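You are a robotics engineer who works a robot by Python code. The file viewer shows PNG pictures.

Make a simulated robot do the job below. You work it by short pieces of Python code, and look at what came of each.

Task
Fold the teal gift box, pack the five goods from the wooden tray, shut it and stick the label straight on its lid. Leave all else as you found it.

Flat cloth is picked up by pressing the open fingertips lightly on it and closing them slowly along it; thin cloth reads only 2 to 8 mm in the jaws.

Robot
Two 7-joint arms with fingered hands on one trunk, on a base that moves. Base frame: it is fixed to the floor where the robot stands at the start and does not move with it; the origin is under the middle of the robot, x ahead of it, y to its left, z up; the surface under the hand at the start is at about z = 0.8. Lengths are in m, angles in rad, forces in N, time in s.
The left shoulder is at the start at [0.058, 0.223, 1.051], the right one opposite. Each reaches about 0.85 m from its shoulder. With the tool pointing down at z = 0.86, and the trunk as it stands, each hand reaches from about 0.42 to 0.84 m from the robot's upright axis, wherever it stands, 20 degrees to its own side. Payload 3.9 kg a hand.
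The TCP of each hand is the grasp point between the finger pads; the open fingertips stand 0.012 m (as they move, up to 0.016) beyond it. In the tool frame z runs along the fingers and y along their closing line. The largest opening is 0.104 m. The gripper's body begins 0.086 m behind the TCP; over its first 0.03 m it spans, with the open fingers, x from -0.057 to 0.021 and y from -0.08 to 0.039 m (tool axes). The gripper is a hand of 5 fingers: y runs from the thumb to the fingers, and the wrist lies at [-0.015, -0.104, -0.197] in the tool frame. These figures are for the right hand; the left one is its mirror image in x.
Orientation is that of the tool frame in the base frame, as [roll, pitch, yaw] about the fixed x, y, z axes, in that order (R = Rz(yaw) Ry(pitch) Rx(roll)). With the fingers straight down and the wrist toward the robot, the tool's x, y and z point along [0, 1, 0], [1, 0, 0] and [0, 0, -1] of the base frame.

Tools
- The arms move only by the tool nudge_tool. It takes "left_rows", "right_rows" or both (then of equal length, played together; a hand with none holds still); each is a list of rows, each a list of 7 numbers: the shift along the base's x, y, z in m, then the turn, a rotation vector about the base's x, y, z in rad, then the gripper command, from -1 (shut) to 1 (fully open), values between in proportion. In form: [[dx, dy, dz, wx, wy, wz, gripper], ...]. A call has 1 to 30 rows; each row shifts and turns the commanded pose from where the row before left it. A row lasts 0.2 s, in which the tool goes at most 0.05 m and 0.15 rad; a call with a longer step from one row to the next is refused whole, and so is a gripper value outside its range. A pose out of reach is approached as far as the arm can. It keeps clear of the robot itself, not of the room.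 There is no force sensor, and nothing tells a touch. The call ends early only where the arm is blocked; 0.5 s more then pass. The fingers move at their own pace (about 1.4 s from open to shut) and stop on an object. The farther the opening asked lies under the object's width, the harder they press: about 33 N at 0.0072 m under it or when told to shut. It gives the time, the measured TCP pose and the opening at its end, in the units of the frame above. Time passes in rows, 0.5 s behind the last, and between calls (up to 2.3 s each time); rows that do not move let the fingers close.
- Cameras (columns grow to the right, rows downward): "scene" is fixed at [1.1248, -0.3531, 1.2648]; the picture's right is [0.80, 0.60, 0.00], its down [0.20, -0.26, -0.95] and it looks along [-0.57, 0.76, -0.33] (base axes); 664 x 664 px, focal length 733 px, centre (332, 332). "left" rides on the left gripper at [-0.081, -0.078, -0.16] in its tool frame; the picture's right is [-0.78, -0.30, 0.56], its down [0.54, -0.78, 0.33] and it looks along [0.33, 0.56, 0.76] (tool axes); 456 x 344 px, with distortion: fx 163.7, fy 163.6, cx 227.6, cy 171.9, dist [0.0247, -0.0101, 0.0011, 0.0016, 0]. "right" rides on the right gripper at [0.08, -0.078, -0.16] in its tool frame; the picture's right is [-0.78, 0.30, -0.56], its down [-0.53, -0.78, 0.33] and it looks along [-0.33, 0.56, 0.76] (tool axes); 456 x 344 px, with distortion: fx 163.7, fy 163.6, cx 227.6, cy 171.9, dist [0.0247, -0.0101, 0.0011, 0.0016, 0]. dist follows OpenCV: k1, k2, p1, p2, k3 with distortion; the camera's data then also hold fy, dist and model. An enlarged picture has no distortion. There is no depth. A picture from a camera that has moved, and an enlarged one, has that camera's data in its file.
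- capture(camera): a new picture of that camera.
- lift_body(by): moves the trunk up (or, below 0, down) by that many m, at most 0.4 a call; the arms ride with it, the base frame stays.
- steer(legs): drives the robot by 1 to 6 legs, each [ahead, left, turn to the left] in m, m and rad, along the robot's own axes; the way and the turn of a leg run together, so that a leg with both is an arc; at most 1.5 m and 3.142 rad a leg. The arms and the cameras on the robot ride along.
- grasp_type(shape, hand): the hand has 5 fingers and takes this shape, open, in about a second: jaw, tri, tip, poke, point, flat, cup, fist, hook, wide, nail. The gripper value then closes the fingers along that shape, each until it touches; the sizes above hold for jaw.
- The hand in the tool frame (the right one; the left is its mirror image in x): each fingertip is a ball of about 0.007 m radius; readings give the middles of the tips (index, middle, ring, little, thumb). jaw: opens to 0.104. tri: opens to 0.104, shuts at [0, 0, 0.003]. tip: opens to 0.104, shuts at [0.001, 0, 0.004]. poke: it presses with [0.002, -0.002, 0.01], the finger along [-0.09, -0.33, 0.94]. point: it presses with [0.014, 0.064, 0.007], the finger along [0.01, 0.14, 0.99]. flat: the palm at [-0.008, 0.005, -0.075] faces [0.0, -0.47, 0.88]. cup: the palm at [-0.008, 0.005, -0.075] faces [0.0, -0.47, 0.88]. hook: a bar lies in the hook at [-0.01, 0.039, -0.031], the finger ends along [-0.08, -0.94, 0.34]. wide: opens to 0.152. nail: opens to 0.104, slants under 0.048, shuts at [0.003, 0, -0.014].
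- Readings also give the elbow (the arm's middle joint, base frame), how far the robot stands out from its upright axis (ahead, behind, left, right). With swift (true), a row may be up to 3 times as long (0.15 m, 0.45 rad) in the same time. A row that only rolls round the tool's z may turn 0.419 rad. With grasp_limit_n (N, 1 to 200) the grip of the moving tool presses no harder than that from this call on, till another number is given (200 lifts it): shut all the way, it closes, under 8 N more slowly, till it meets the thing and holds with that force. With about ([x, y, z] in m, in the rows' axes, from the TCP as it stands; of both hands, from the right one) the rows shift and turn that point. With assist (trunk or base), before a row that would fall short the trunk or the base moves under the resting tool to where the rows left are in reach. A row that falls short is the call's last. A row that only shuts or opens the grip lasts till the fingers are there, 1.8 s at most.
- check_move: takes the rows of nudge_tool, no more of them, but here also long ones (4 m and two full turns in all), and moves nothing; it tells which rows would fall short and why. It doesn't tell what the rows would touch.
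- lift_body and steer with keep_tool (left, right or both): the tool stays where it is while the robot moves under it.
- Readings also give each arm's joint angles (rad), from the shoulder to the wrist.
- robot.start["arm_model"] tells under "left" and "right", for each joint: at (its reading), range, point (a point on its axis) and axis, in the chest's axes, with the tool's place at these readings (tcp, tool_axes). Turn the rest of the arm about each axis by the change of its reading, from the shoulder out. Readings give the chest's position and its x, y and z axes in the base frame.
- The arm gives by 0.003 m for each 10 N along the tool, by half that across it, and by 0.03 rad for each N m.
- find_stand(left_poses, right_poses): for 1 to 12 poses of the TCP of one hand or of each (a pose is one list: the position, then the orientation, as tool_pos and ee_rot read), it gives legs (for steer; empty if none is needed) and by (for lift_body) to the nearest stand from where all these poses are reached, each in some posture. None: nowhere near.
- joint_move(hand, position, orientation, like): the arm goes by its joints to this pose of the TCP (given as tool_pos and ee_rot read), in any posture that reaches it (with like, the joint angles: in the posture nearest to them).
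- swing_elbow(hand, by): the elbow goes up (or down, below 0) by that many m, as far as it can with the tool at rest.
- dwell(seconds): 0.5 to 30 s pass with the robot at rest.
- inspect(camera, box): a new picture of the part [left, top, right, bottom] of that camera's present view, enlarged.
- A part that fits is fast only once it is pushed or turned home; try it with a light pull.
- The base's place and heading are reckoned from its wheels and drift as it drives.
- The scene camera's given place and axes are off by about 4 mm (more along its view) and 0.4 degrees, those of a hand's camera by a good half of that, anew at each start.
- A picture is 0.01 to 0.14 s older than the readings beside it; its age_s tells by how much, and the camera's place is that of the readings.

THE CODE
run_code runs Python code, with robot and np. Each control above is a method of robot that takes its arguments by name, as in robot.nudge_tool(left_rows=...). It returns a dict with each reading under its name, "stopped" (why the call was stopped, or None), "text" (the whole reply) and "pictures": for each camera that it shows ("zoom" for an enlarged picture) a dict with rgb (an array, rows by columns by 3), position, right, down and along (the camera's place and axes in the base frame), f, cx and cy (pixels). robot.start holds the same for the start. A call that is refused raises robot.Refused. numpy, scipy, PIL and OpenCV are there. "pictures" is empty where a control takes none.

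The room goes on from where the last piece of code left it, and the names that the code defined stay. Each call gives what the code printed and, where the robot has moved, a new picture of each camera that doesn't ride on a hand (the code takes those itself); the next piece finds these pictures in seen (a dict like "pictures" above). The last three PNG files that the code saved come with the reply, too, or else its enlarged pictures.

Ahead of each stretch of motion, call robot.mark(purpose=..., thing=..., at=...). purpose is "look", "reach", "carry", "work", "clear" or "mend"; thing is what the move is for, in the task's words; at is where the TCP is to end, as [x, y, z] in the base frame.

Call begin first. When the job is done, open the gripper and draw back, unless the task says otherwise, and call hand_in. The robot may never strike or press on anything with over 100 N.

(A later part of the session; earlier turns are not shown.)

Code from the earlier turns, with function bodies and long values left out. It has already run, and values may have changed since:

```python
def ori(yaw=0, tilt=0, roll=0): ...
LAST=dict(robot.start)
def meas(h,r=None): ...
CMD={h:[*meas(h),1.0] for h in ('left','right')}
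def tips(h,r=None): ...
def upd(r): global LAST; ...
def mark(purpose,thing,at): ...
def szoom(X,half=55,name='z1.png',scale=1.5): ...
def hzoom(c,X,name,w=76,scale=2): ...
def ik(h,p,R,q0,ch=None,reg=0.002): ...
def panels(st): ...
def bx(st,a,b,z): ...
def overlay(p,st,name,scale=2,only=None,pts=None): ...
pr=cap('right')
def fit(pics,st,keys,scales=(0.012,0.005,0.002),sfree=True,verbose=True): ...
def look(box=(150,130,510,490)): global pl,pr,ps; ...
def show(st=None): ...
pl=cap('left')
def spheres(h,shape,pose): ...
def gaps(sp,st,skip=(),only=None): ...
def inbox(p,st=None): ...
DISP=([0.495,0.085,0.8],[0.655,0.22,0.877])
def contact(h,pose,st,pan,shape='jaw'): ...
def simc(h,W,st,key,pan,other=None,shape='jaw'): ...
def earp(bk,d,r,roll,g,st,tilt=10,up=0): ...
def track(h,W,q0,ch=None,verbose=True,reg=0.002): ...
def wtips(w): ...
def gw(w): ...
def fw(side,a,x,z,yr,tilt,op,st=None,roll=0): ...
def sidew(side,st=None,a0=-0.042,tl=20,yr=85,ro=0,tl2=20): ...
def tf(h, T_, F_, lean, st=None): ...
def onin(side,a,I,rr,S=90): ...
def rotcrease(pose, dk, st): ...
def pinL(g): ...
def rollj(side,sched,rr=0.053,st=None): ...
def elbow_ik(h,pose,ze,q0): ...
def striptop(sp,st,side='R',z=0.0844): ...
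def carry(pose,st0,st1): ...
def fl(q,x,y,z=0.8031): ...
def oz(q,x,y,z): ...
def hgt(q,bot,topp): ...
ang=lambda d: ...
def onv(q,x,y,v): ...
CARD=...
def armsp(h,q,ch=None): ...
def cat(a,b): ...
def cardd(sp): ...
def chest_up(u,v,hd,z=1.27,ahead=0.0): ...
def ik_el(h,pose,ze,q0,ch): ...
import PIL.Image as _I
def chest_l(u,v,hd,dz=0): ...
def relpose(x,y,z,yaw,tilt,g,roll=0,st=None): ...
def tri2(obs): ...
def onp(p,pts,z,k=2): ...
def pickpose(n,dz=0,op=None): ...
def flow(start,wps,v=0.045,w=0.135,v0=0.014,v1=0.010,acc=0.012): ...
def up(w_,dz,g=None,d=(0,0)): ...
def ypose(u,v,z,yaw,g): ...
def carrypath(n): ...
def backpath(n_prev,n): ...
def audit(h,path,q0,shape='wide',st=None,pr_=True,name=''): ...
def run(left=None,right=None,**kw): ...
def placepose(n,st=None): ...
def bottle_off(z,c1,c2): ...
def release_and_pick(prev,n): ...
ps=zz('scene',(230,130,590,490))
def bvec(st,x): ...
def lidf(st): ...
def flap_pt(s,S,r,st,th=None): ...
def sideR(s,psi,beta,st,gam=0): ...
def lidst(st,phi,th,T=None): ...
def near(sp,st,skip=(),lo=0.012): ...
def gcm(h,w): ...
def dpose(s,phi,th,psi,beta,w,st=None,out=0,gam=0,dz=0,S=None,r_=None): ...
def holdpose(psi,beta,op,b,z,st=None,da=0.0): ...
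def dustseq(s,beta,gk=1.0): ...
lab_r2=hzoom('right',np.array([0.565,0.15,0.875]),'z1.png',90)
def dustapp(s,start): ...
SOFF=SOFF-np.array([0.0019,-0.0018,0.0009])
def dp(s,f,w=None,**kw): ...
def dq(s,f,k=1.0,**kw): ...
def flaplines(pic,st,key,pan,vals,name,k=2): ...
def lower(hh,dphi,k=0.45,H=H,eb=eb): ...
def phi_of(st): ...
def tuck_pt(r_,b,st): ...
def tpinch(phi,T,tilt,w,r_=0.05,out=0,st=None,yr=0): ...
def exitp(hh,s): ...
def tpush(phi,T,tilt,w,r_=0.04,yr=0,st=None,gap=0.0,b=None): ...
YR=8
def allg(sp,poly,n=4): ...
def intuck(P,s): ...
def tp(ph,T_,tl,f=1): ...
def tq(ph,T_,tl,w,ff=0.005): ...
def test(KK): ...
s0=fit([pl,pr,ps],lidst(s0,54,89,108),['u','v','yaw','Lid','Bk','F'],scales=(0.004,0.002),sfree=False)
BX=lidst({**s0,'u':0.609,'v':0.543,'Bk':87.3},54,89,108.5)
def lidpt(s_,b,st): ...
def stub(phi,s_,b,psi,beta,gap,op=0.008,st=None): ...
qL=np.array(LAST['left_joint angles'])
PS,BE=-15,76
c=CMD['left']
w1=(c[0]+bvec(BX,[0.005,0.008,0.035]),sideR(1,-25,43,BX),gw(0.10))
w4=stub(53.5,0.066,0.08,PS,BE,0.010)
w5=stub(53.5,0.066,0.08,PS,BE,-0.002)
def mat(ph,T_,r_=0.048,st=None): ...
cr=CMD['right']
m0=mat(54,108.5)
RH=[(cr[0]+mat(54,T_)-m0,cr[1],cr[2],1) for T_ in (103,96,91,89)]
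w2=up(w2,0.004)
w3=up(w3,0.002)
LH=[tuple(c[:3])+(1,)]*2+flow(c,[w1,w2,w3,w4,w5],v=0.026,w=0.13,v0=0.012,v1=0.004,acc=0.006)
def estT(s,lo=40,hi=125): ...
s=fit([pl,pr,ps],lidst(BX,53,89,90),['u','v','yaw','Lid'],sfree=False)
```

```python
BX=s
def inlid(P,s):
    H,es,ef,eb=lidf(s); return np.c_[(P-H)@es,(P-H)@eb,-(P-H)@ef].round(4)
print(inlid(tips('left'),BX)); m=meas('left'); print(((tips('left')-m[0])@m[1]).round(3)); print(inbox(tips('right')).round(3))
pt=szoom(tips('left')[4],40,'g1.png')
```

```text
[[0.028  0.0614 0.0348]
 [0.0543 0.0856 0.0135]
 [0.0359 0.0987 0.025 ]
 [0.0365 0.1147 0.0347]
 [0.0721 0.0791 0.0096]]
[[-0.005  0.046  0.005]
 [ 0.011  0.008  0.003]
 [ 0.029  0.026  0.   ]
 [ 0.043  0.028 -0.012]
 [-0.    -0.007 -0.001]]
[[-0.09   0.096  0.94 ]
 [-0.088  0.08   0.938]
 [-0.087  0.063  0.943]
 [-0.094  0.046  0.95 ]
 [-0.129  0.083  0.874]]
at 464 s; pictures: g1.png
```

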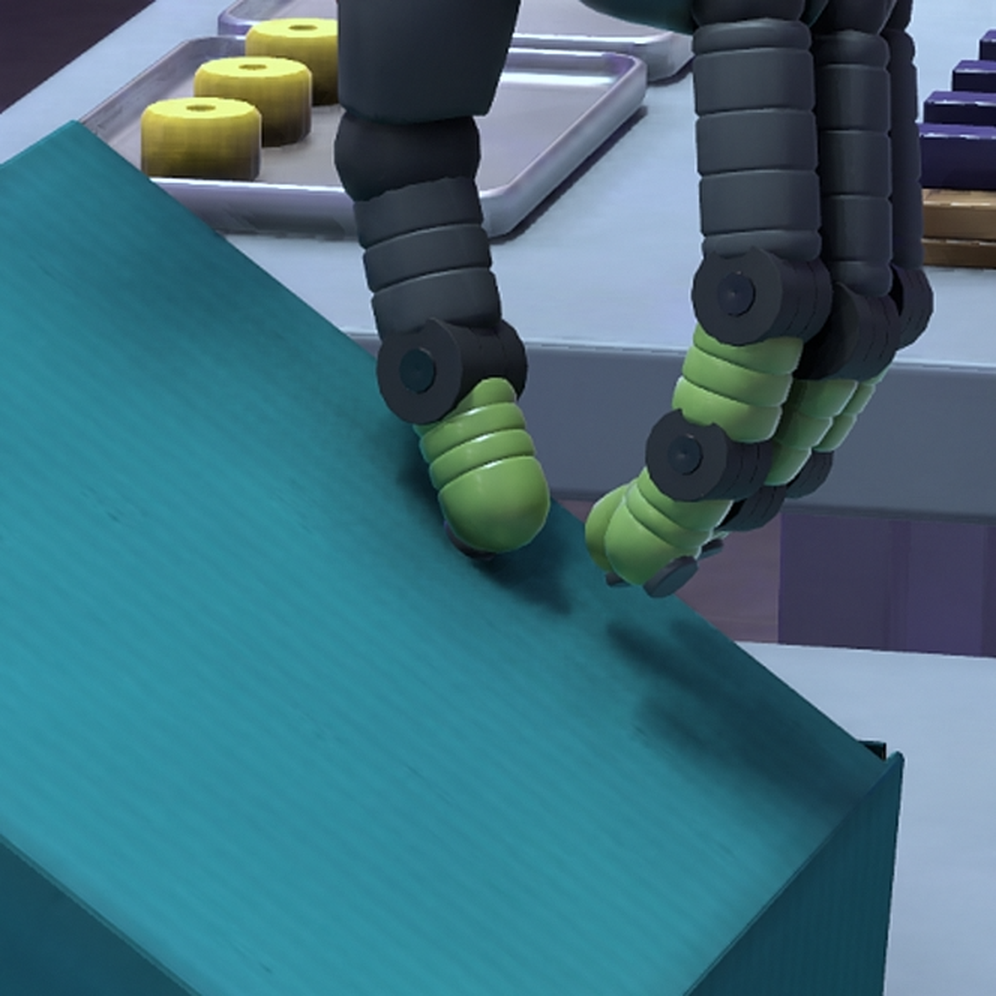

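```python
look((200,130,560,490)); r=robot.capture(camera='left'); print([k for k in r if 'left' in k][:12])
try: upd(r)
except Exception as e: print('upd',e)
s=fit([pl,pr,ps],BX,['u','v','yaw','Lid'],scales=(0.004,0.002),sfree=False); s['T']=estT(s); print(phi_of(s),s['T']); BX=s
m=meas('left'); print(((tips('left')-m[0])@m[1]).round(3)); print(inlid(tips('left'),BX)); print(intuck(tips('right'),s)[:4].tolist()); overlay(pl,s,'z2.png')
```

```text
[]
{'u': 0.6138, 'v': 0.5414, 'yaw': -3.0, 'Lid': 57.2} inliers [0.67, 0.63, 0.68] scene off [-0.3 -0.1 -0.1]
54.523996977774125 83.75
[[-0.005  0.046  0.005]
 [ 0.011  0.008  0.003]
 [ 0.029  0.026  0.   ]
 [ 0.043  0.028 -0.012]
 [-0.    -0.007 -0.001]]
[[0.0284 0.0627 0.0345]
 [0.0549 0.0869 0.0133]
 [0.0364 0.1    0.0248]
 [0.0369 0.116  0.0345]
 [0.0728 0.0804 0.0095]]
[[0.0564, 0.0102], [0.0561, 0.0078], [0.052, 0.0103], [0.0513, 0.0195]]
at 464 s; pictures: z2.png
```

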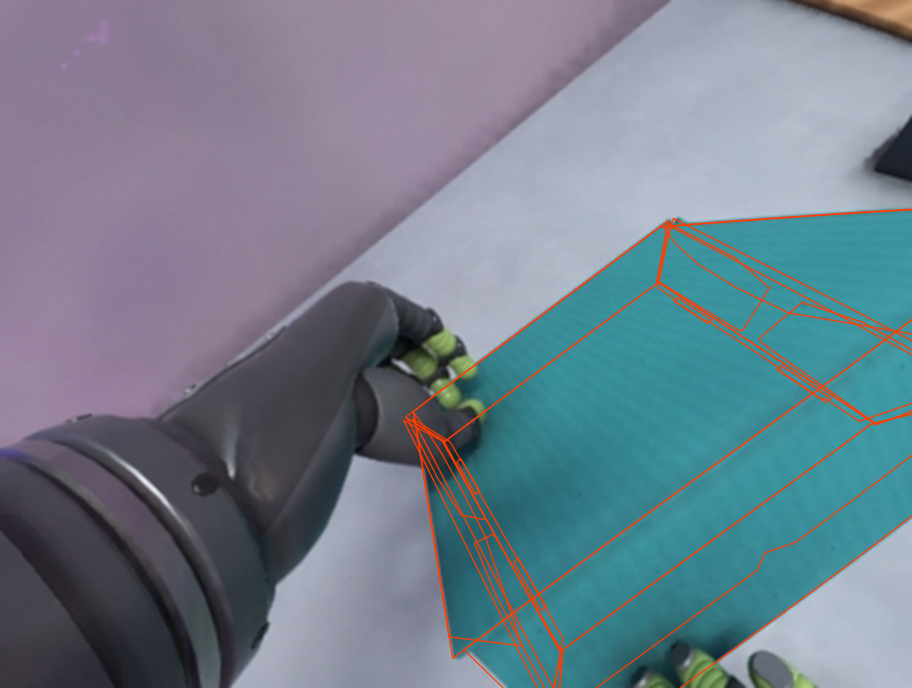

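```python
def lmat(ph,s_=0.073,b=0.08,st=None):
    p,n=lidpt(s_,b,lidst(st or BX,ph,89)); return p+0.0095*n
cl=CMD['left']; cr=CMD['right']; p0=phi_of(BX); l0_=lmat(p0); m0=mat(p0,84,0.056)
PH=[56.5,59,61,63,64.5,64.5]
LH=[(cl[0]+lmat(p)-l0_,cl[1],cl[2],1) for p in PH]
KR=[(55,85,0.0555,0),(56.5,88,0.053,0.001),(58.5,92,0.050,0.002),(60.3,96,0.047,0.003),(61.5,99,0.045,0.003),(62,100,0.044,0.003)]
RH=[(cr[0]+mat(a,b,c_)-m0+bvec(BX,[f,0,0]),cr[1],cr[2],1) for a,b,c_,f in KR]
print([inbox(w_[0]).round(3)[[0,2]].tolist() for w_ in RH]); print([inbox(w_[0]).round(3)[[0,2]].tolist() for w_ in LH])
mark('work','lid of the teal gift box',LH[-1][0])
run(LH,RH)
look((200,130,560,490)); s=fit([pl,pr,ps],lidst(BX,62,89,99),['u','v','yaw','Lid'],sfree=False); s['T']=estT(s); print(phi_of(s),s['T'],inbox(tuck_pt(0.072,0,s)[0],s)); print(intuck(tips('right'),s)[:4].tolist()); print(inlid(tips('left'),s).tolist())
overlay(ps,s,'z1.png',1.5); pt=szoom(tuck_pt(0.06,-0.08,s)[0],45,'z2.png'); overlay(pr,s,'z3.png')
```

```text
[[-0.111, 0.907], [-0.108, 0.902], [-0.104, 0.896], [-0.101, 0.892], [-0.099, 0.889], [-0.098, 0.888]]
[[0.042, 0.926], [0.04, 0.924], [0.038, 0.922], [0.037, 0.92], [0.036, 0.918], [0.036, 0.918]]
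t 465.9 stopped: None
left pos [0.6548 0.617  0.9232] err mm [ 1.1 -3.1  5.2] rot err [-0.001 -0.     0.001] w 0.0107 elbow [0.37 0.93 1.1 ] q [ 1.89  0.61 -1.64  1.49  1.44 -0.96  0.8 ]
right pos [0.5208 0.6351 0.8864] err mm [ 0.6  3.3 -1.6] rot err [-0.004 -0.002 -0.002] w 0.0612 elbow [0.32 0.29 0.84] q [ 1.01  0.12 -1.49  1.96 -0.78 -1.54  1.34]
{'u': 0.6144, 'v': 0.5416, 'yaw': -2.9, 'Lid': 66.3} inliers [0.6, 0.51, 0.61] scene off [ 0.  -0.  -0.2]
63.597116292190194 105.0 [-0.0733  0.      0.8821]
[[0.0382, 0.0105], [0.0387, 0.0083], [0.037, 0.0078], [0.0292, 0.016]]
[[0.0554, 0.0688, 0.0188], [0.0501, 0.084, 0.0168], [0.0466, 0.1015, 0.0182], [0.0454, 0.1168, 0.0274], [0.0736, 0.0794, 0.0104]]
at 466 s; pictures: scene, z1.png, z2.png, z3.png
```

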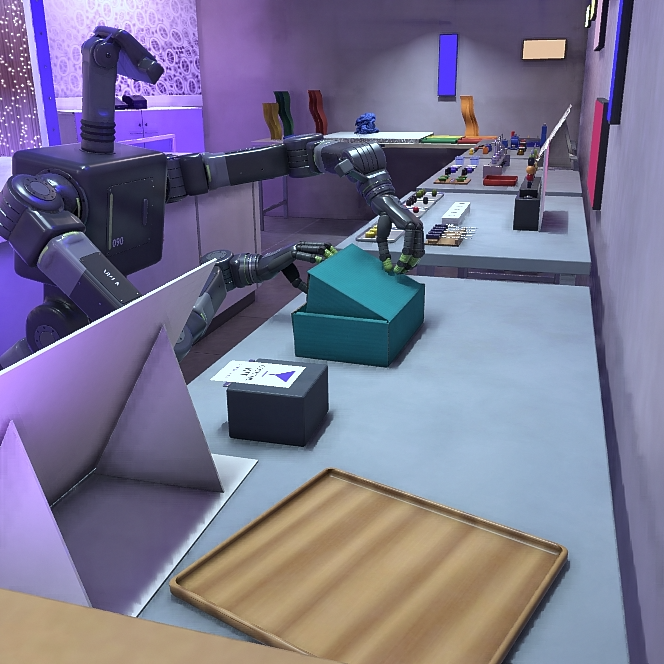

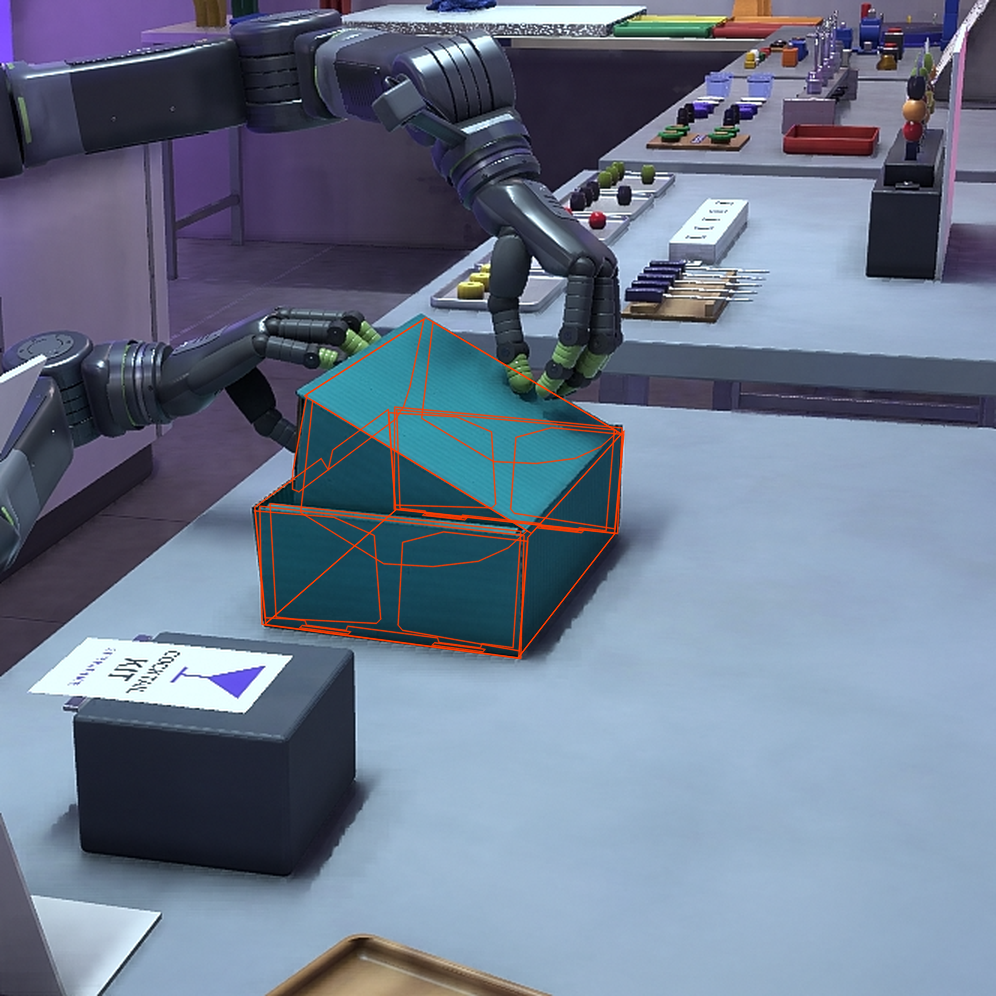

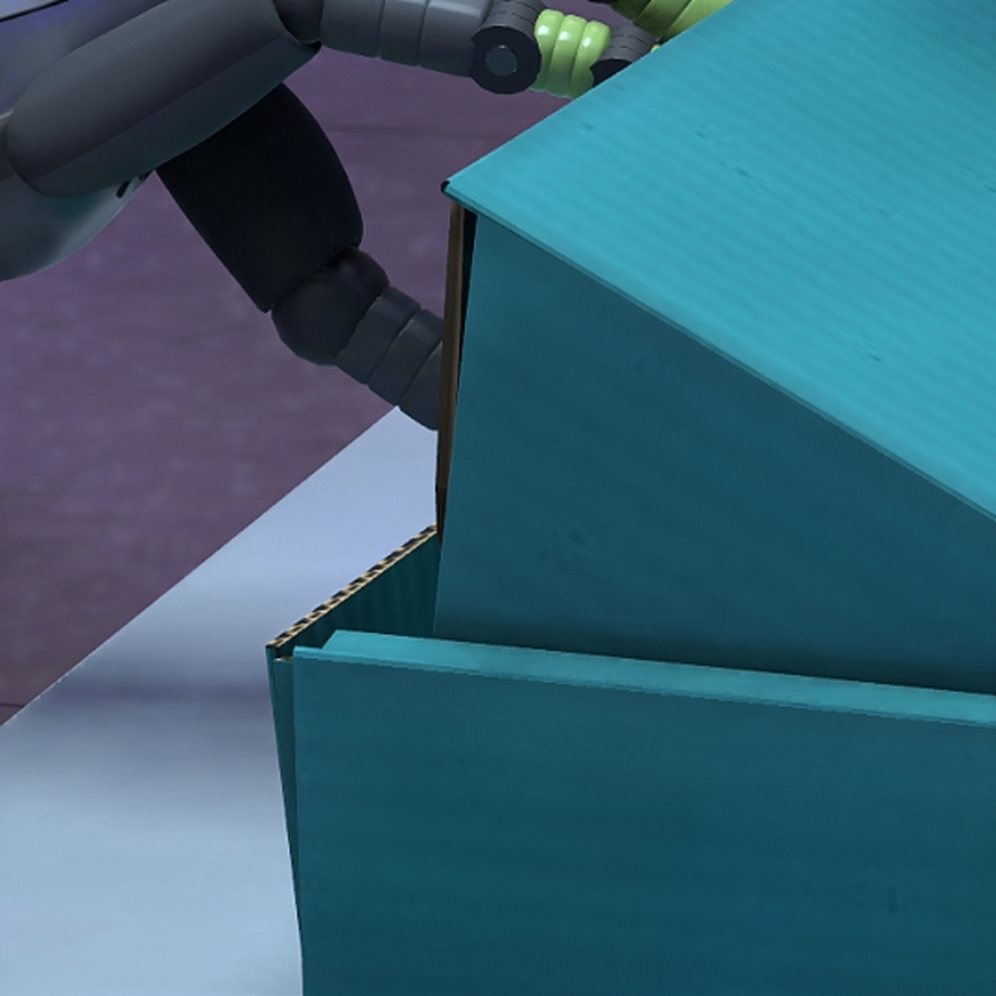

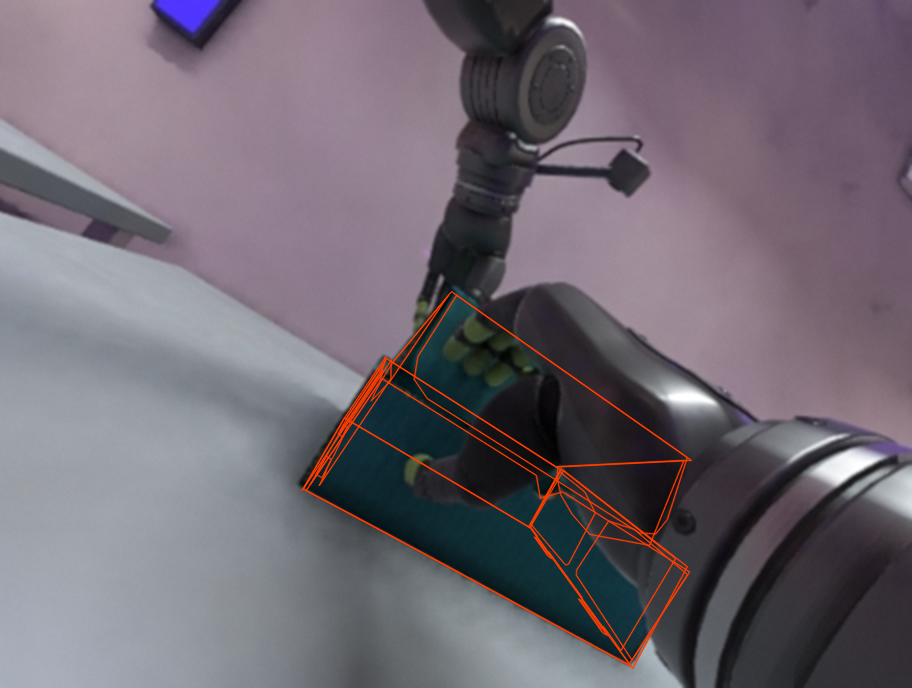

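```python
BX=s
cl=CMD['left']; cr=CMD['right']; l0_=lmat(64.5); m0=mat(63.6,105,0.038)
PH=[66.5,69.5,72.5,75,77.5,80.5,83.5,86.5,89,90.5,91.5]
LH=[(cl[0]+lmat(p)-l0_,cl[1],cl[2],1) for p in PH]
KR=[(65.5,104,0.0375),(68.5,102,0.036),(71.5,99,0.034),(73.5,96,0.031)]
RH=[(cr[0]+mat(a,b,c_)-m0,cr[1],cr[2],1) for a,b,c_ in KR]
e=RH[-1]
RH+=flow(e[:3],[(e[0]+bvec(BX,[-0.014,-0.002,0.004]),e[1],e[2]),(e[0]+bvec(BX,[-0.034,-0.03,0.016]),ori(BX['yaw']+YR,61),e[2])],v=0.012,v0=0.005,v1=0.006,acc=0.004)
qR=np.array(LAST['right_joint angles']); Q=track('right',RH,qR,verbose=False)
for w_,q_ in zip(RH,Q): print(inbox(w_[0]).round(3),q_[[1,3,5]].round(2),near(cat(spheres('right','jaw',w_),armsp('right',q_)),BX,skip=('tuck','lid','dustL','dustR'),lo=0.02))
print([inbox(w_[0]).round(3)[[0,2]].tolist() for w_ in LH])
```

```text
[-0.1    0.085  0.883] [ 0.13  1.95 -1.53] {'table': (19, 'elbow')}
[-0.103  0.085  0.877] [ 0.13  1.95 -1.53] {'table': (20, 'elbow')}
[-0.105  0.085  0.87 ] [ 0.13  1.94 -1.53] {'front': (14, 't0')}
[-0.107  0.085  0.868] [ 0.13  1.94 -1.54] {'front': (12, 't0')}
[-0.113  0.085  0.87 ] [ 0.13  1.96 -1.55] {'front': (12, 't1')}
[-0.121  0.083  0.872] [ 0.13  1.99 -1.57] {'front': (16, 't1')}
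[-0.13   0.078  0.876] [ 0.13  2.01 -1.6 ] {}
[-0.136  0.07   0.879] [ 0.15  2.05 -1.63] {}
[-0.14   0.062  0.882] [ 0.17  2.07 -1.64] {}
[-0.141  0.055  0.884] [ 0.18  2.09 -1.65] {}
[[0.034, 0.916], [0.032, 0.912], [0.03, 0.909], [0.029, 0.906], [0.028, 0.903], [0.027, 0.899], [0.026, 0.896], [0.025, 0.892], [0.024, 0.889], [0.024, 0.887], [0.024, 0.886]]
at 466 s; pictures: none, as the robot has not moved
```

```python
LH=LH[:-1]
mark('work','lid of the teal gift box',LH[-1][0])
run(LH,RH)
look((200,130,560,490)); s=fit([pl,pr,ps],lidst(BX,89,89,86),['u','v','yaw','Lid','F'],sfree=False); print(phi_of(s)); print(inlid(tips('left'),s).tolist())
overlay(ps,s,'z1.png',1.5); pt=szoom(bx(s,0,-0.02,0.87),75,'z2.png'); overlay(pl,s,'z3.png')
```

```text
t 469.4 stopped: None
left pos [0.642  0.6164 0.8946] err mm [-0.4 -4.3  7.7] rot err [ 0.007 -0.015 -0.003] w 0.0065 elbow [0.37 0.94 1.09] q [ 1.85  0.64 -1.66  1.57  1.36 -0.92  0.86]
right pos [0.4777 0.605  0.8822] err mm [ 1.5  1.  -2.1] rot err [ 0.003  0.004 -0.001] w 0.0616 elbow [0.3  0.28 0.82] q [ 0.96  0.18 -1.56  2.09 -0.9  -1.65  1.32]
{'u': 0.6131, 'v': 0.5417, 'yaw': -3.1, 'Lid': 90.4, 'F': 91.7} inliers [0.58, 0.6, 0.65] scene off [-0.1  0.   0.2]
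87.74720263248356
[[0.0534, 0.0675, 0.0109], [0.0501, 0.0836, 0.0061], [0.0471, 0.0993, 0.0069], [0.0408, 0.1155, 0.0152], [0.0765, 0.0786, 0.0082]]
at 469 s; pictures: scene, z1.png, z2.png, z3.png
```

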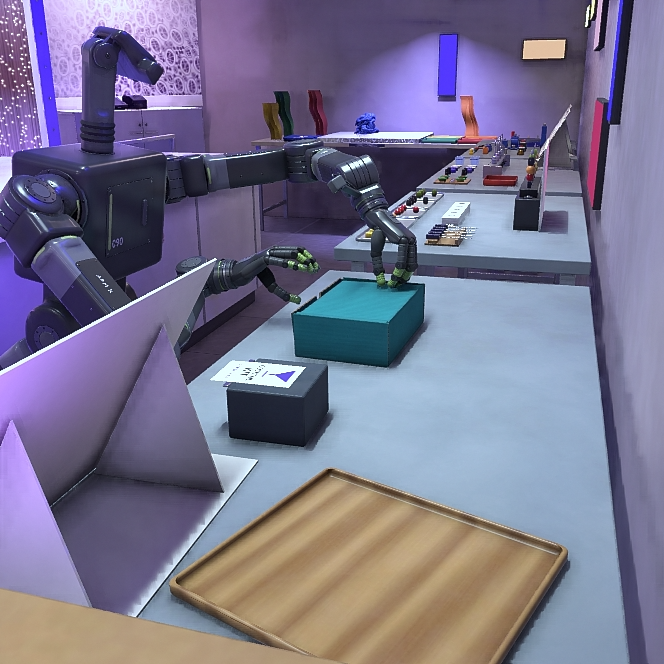

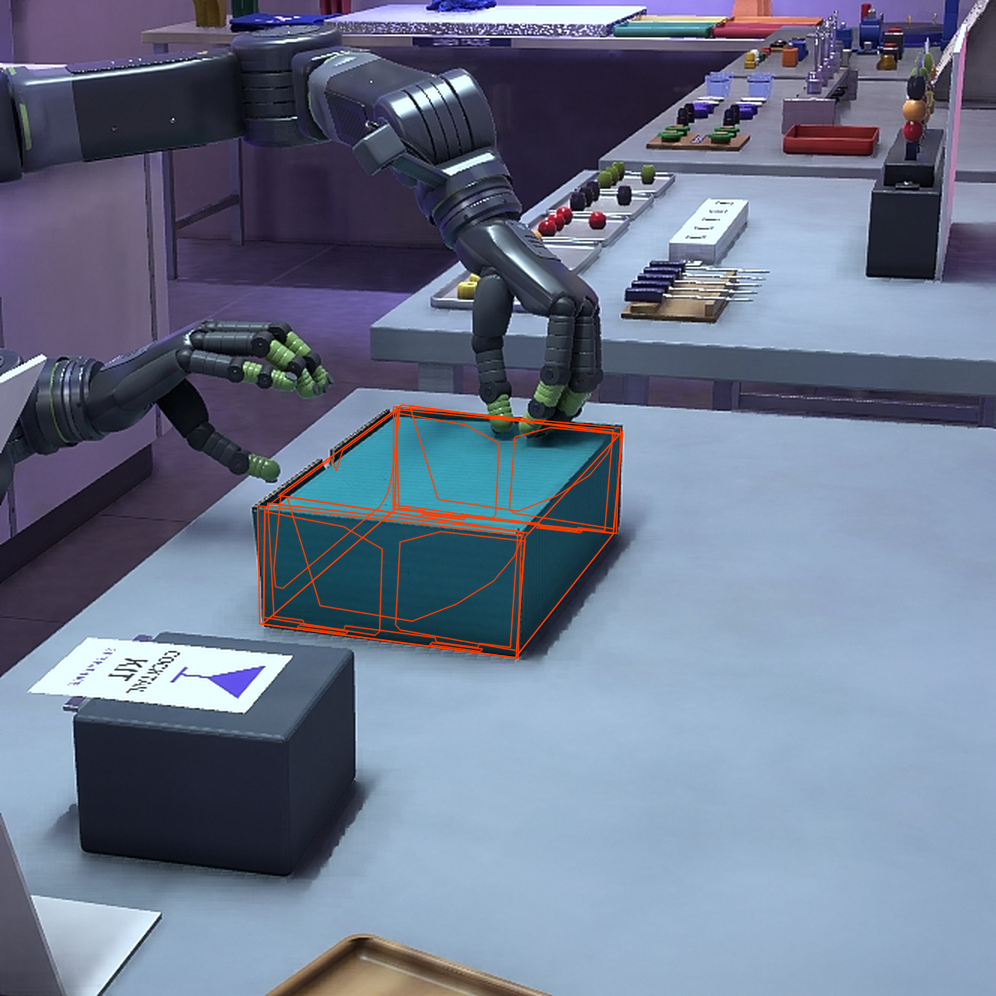

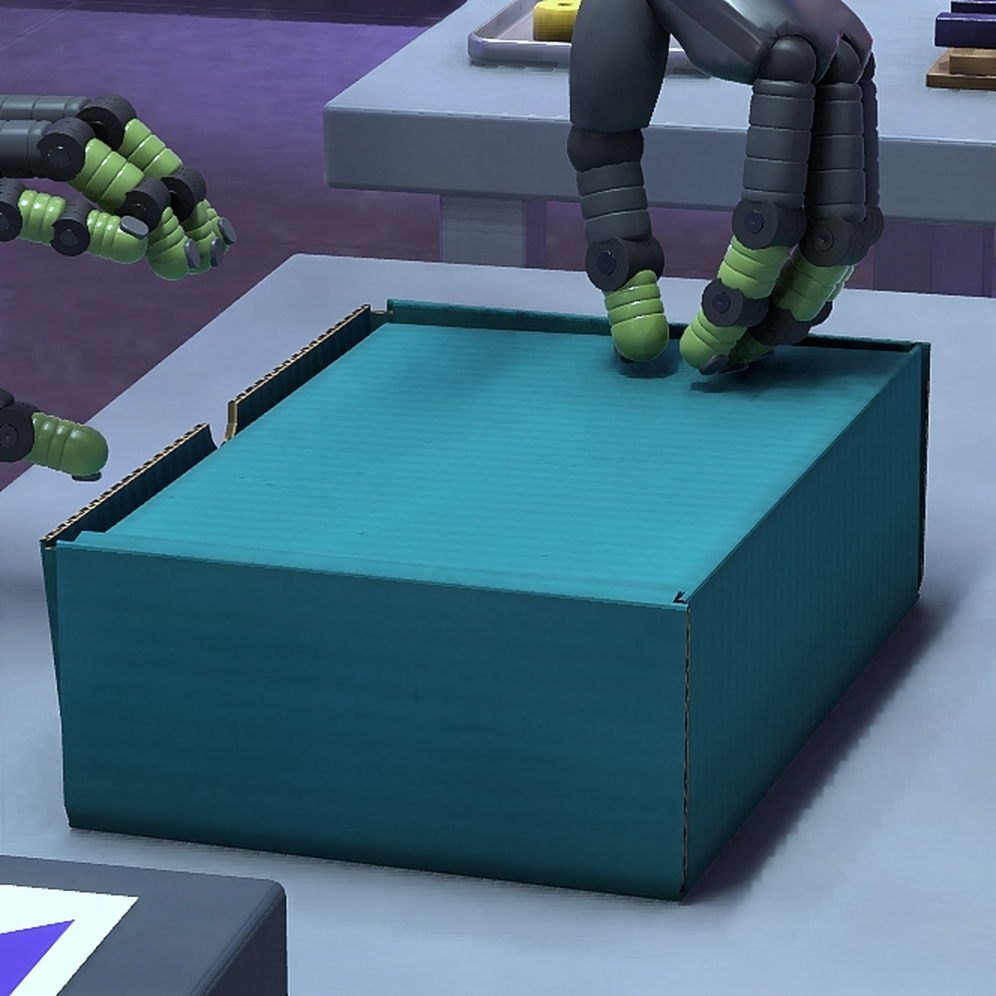

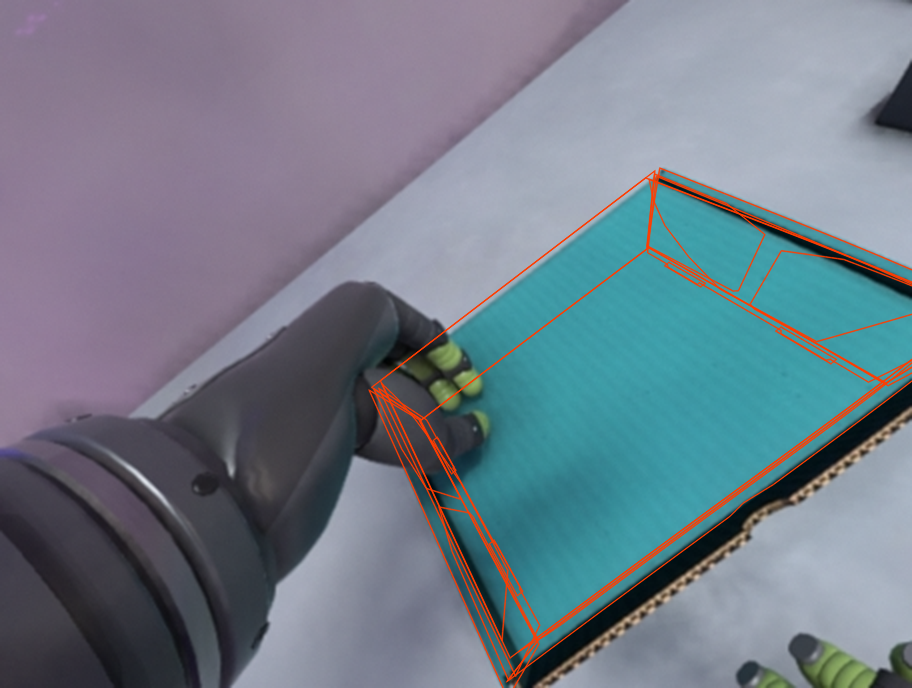

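```python
BX={**s,'F':84.5}
print(inbox(tips('left')).round(4))
zl=hzoom('left',bx(BX,-0.07,0.10,0.88),'g1.png',70); zl2=hzoom('left',bx(BX,0.0,-0.12,0.88),'g2.png',130); zr=hzoom('right',bx(BX,-0.08,0.03,0.87),'g3.png',130)
```

```text
[[0.0349 0.0675 0.8927]
 [0.038  0.0836 0.8878]
 [0.0411 0.0993 0.8885]
 [0.0477 0.1155 0.8965]
 [0.0118 0.0786 0.8909]]
at 469 s; pictures: g1.png, g2.png, g3.png
```

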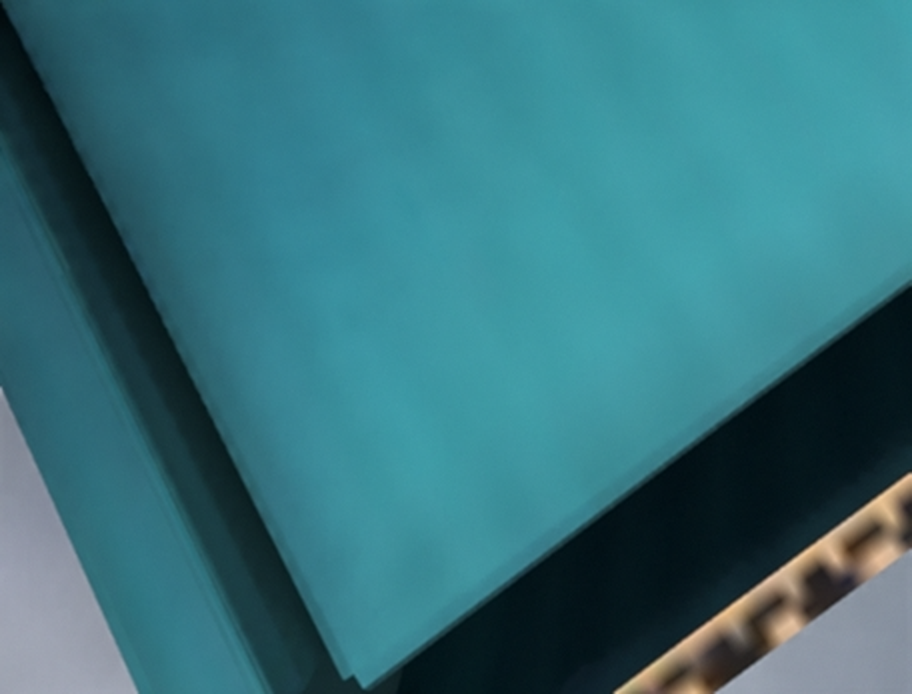

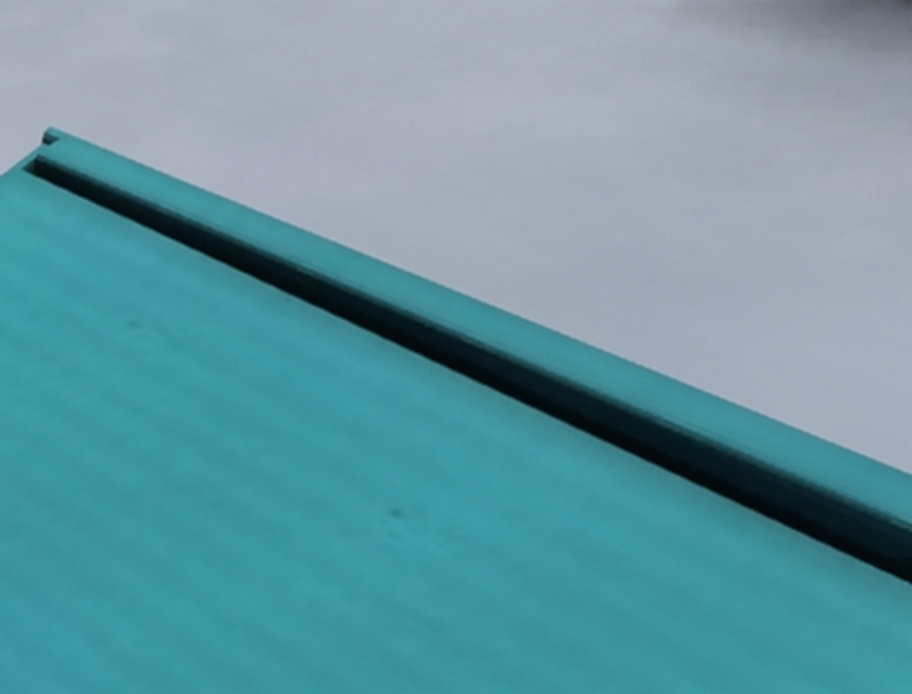

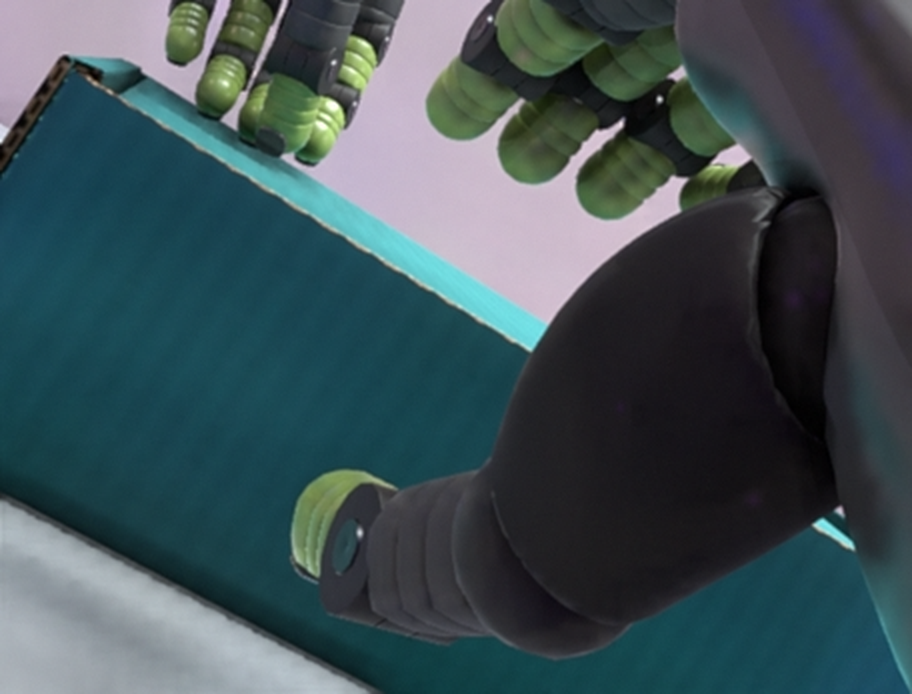

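```python
print(DISP,CARD, SOFF)
LS=szoom(np.array([0.555,0.152,0.87]),56,'g1.png')
_I.fromarray(lab_r2['rgb']).resize((912,694),_I.LANCZOS).save('g2.png')
_I.fromarray(pr['rgb']).resize((912,688),_I.LANCZOS).save('g3.png')
```

```text
([0.495, 0.085, 0.8], [0.655, 0.22, 0.877]) [array([[ 0.41 ,  0.046,  0.8  ],
       [ 0.556,  0.046,  1.066],
       [ 0.556, -0.38 ,  1.066],
       [ 0.41 , -0.38 ,  0.8  ]]), array([[ 0.417, -0.038,  0.803],
       [ 0.589, -0.038,  0.803],
       [ 0.527, -0.038,  1.006]]), array([[ 0.417, -0.29 ,  0.803],
       [ 0.589, -0.29 ,  0.803],
       [ 0.527, -0.29 ,  1.006]])] [-0.0041  0.0098 -0.0014]
at 469 s; pictures: g1.png, g2.png, g3.png
```

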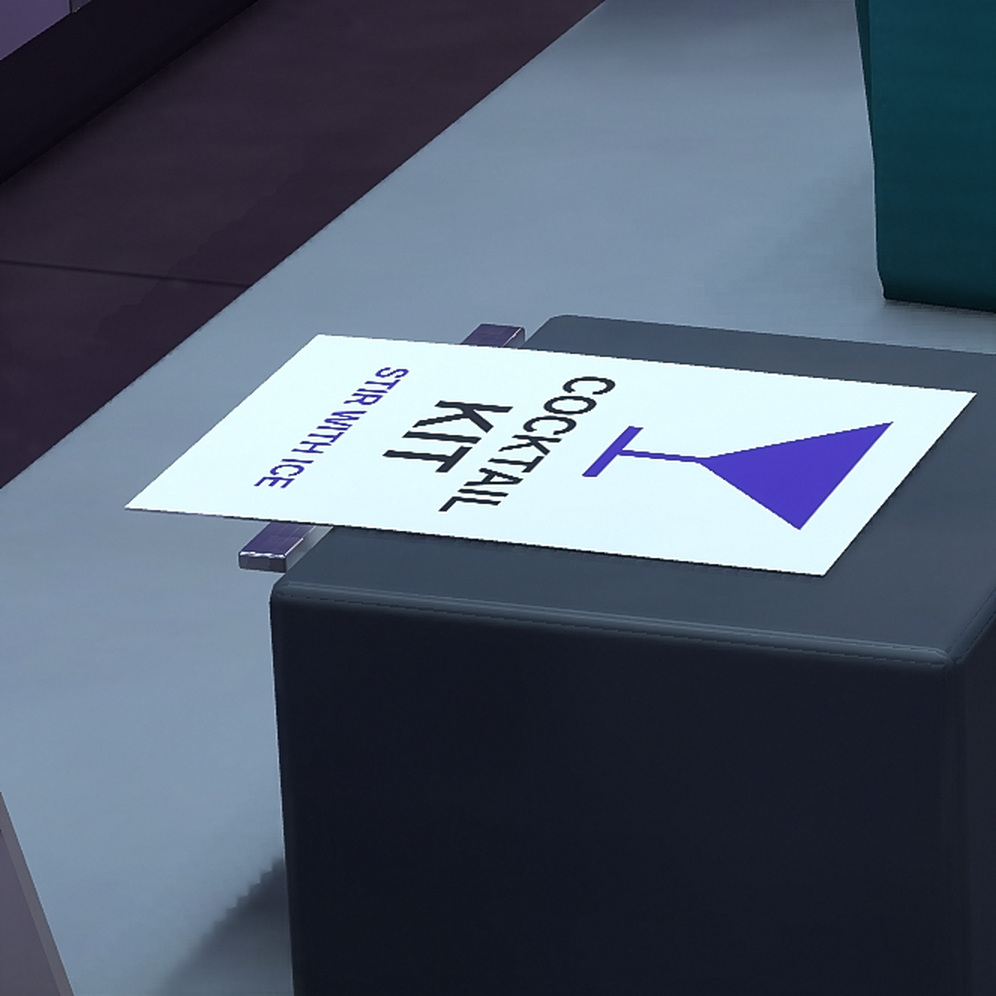

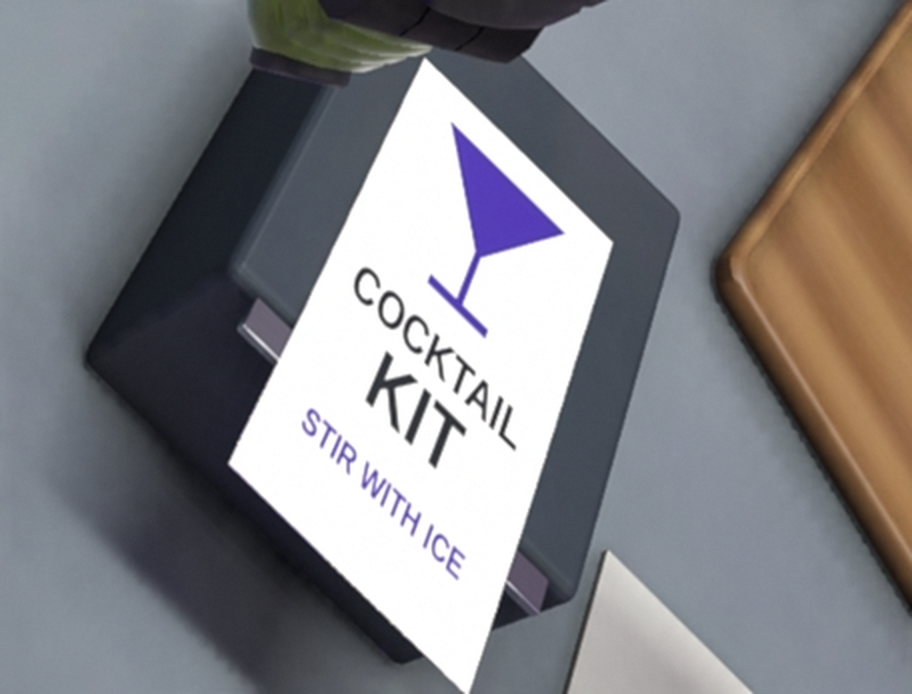

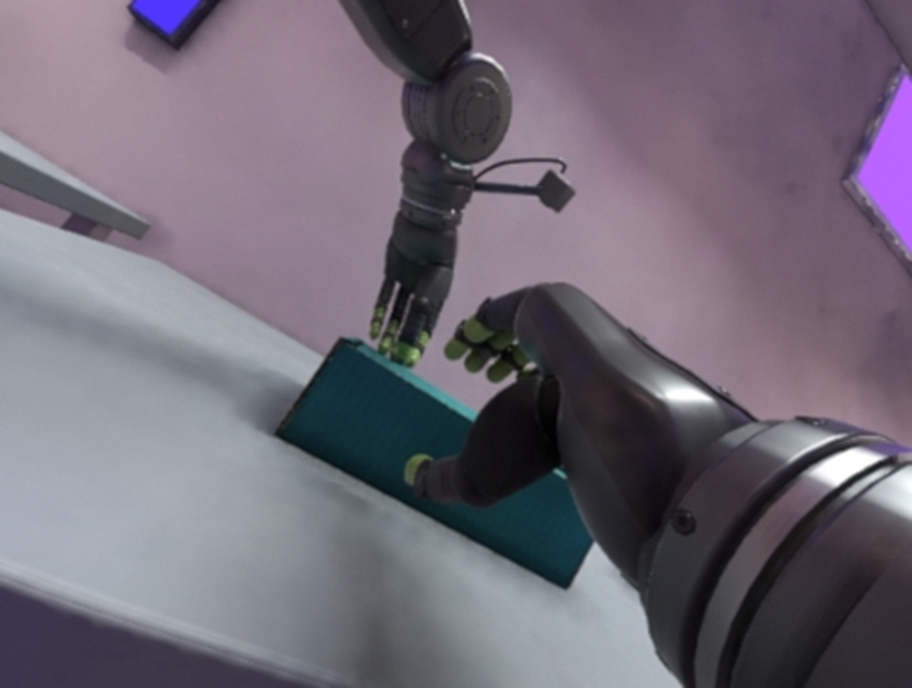

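```python
cs={'FL':((977,393),(425,58)),'FR':((825,576),(613,242)),'NL':((318,334),(228,463)),'NR':((123,508),(468,693))}
LC4={}
for k,(a,b) in cs.items():
    X,e=tri2([(LS,*a,1.5),(lab_r2,*b,2)]); LC4[k]=X; print(k,X.round(4),round(e,4),'onz',onp(LS,[a],0.875,1.5)[0].round(4),onp(lab_r2,[b],0.875,2)[0].round(4))
X,e=tri2([(LS,481,324,1.5),(lab_r2,238,326,2)]); print('lip NL',X.round(4),e)
print(onp(LS,[(481,324),(524,327),(240,553),(287,556),(552,316),(272,588),(950,655)],0.873,1.5).round(4))
import glob,os; print(sorted(glob.glob('*.png'))[:60])
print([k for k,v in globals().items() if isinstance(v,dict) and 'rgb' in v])
```

```text
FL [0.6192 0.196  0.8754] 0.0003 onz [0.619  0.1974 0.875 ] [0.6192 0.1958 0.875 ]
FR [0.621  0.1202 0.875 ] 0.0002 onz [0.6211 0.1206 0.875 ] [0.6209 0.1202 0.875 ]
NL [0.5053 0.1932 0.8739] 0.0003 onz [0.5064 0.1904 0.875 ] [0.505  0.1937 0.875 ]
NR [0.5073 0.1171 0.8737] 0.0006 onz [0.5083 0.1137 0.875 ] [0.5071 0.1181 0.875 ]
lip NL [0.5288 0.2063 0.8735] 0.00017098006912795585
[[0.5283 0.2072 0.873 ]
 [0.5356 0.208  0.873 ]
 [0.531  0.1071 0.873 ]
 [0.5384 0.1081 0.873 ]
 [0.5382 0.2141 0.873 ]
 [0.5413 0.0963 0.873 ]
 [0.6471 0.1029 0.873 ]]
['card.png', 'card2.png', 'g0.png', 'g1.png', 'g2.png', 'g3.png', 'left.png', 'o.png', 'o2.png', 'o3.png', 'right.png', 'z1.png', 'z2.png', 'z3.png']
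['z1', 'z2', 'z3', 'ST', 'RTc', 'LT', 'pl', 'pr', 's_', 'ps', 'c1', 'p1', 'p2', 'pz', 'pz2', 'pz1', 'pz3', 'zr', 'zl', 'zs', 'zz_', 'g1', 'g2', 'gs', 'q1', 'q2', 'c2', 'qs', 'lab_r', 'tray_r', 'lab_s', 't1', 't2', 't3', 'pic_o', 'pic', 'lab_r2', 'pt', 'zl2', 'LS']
at 469 s; pictures: none, as the robot has not moved
```

View /tmp/card.png

```text
The path /tmp/card.png does not exist. Please provide a valid path.
```

```python
print(os.getcwd())
for a,b in (('card.png','g1.png'),('card2.png','g2.png')):
    im=_I.open(a); print(im.size); im.save(b)
```

```text
/workdir/runs/start0
(1286, 915)
(1200, 550)
at 469 s; pictures: g1.png, g2.png
```

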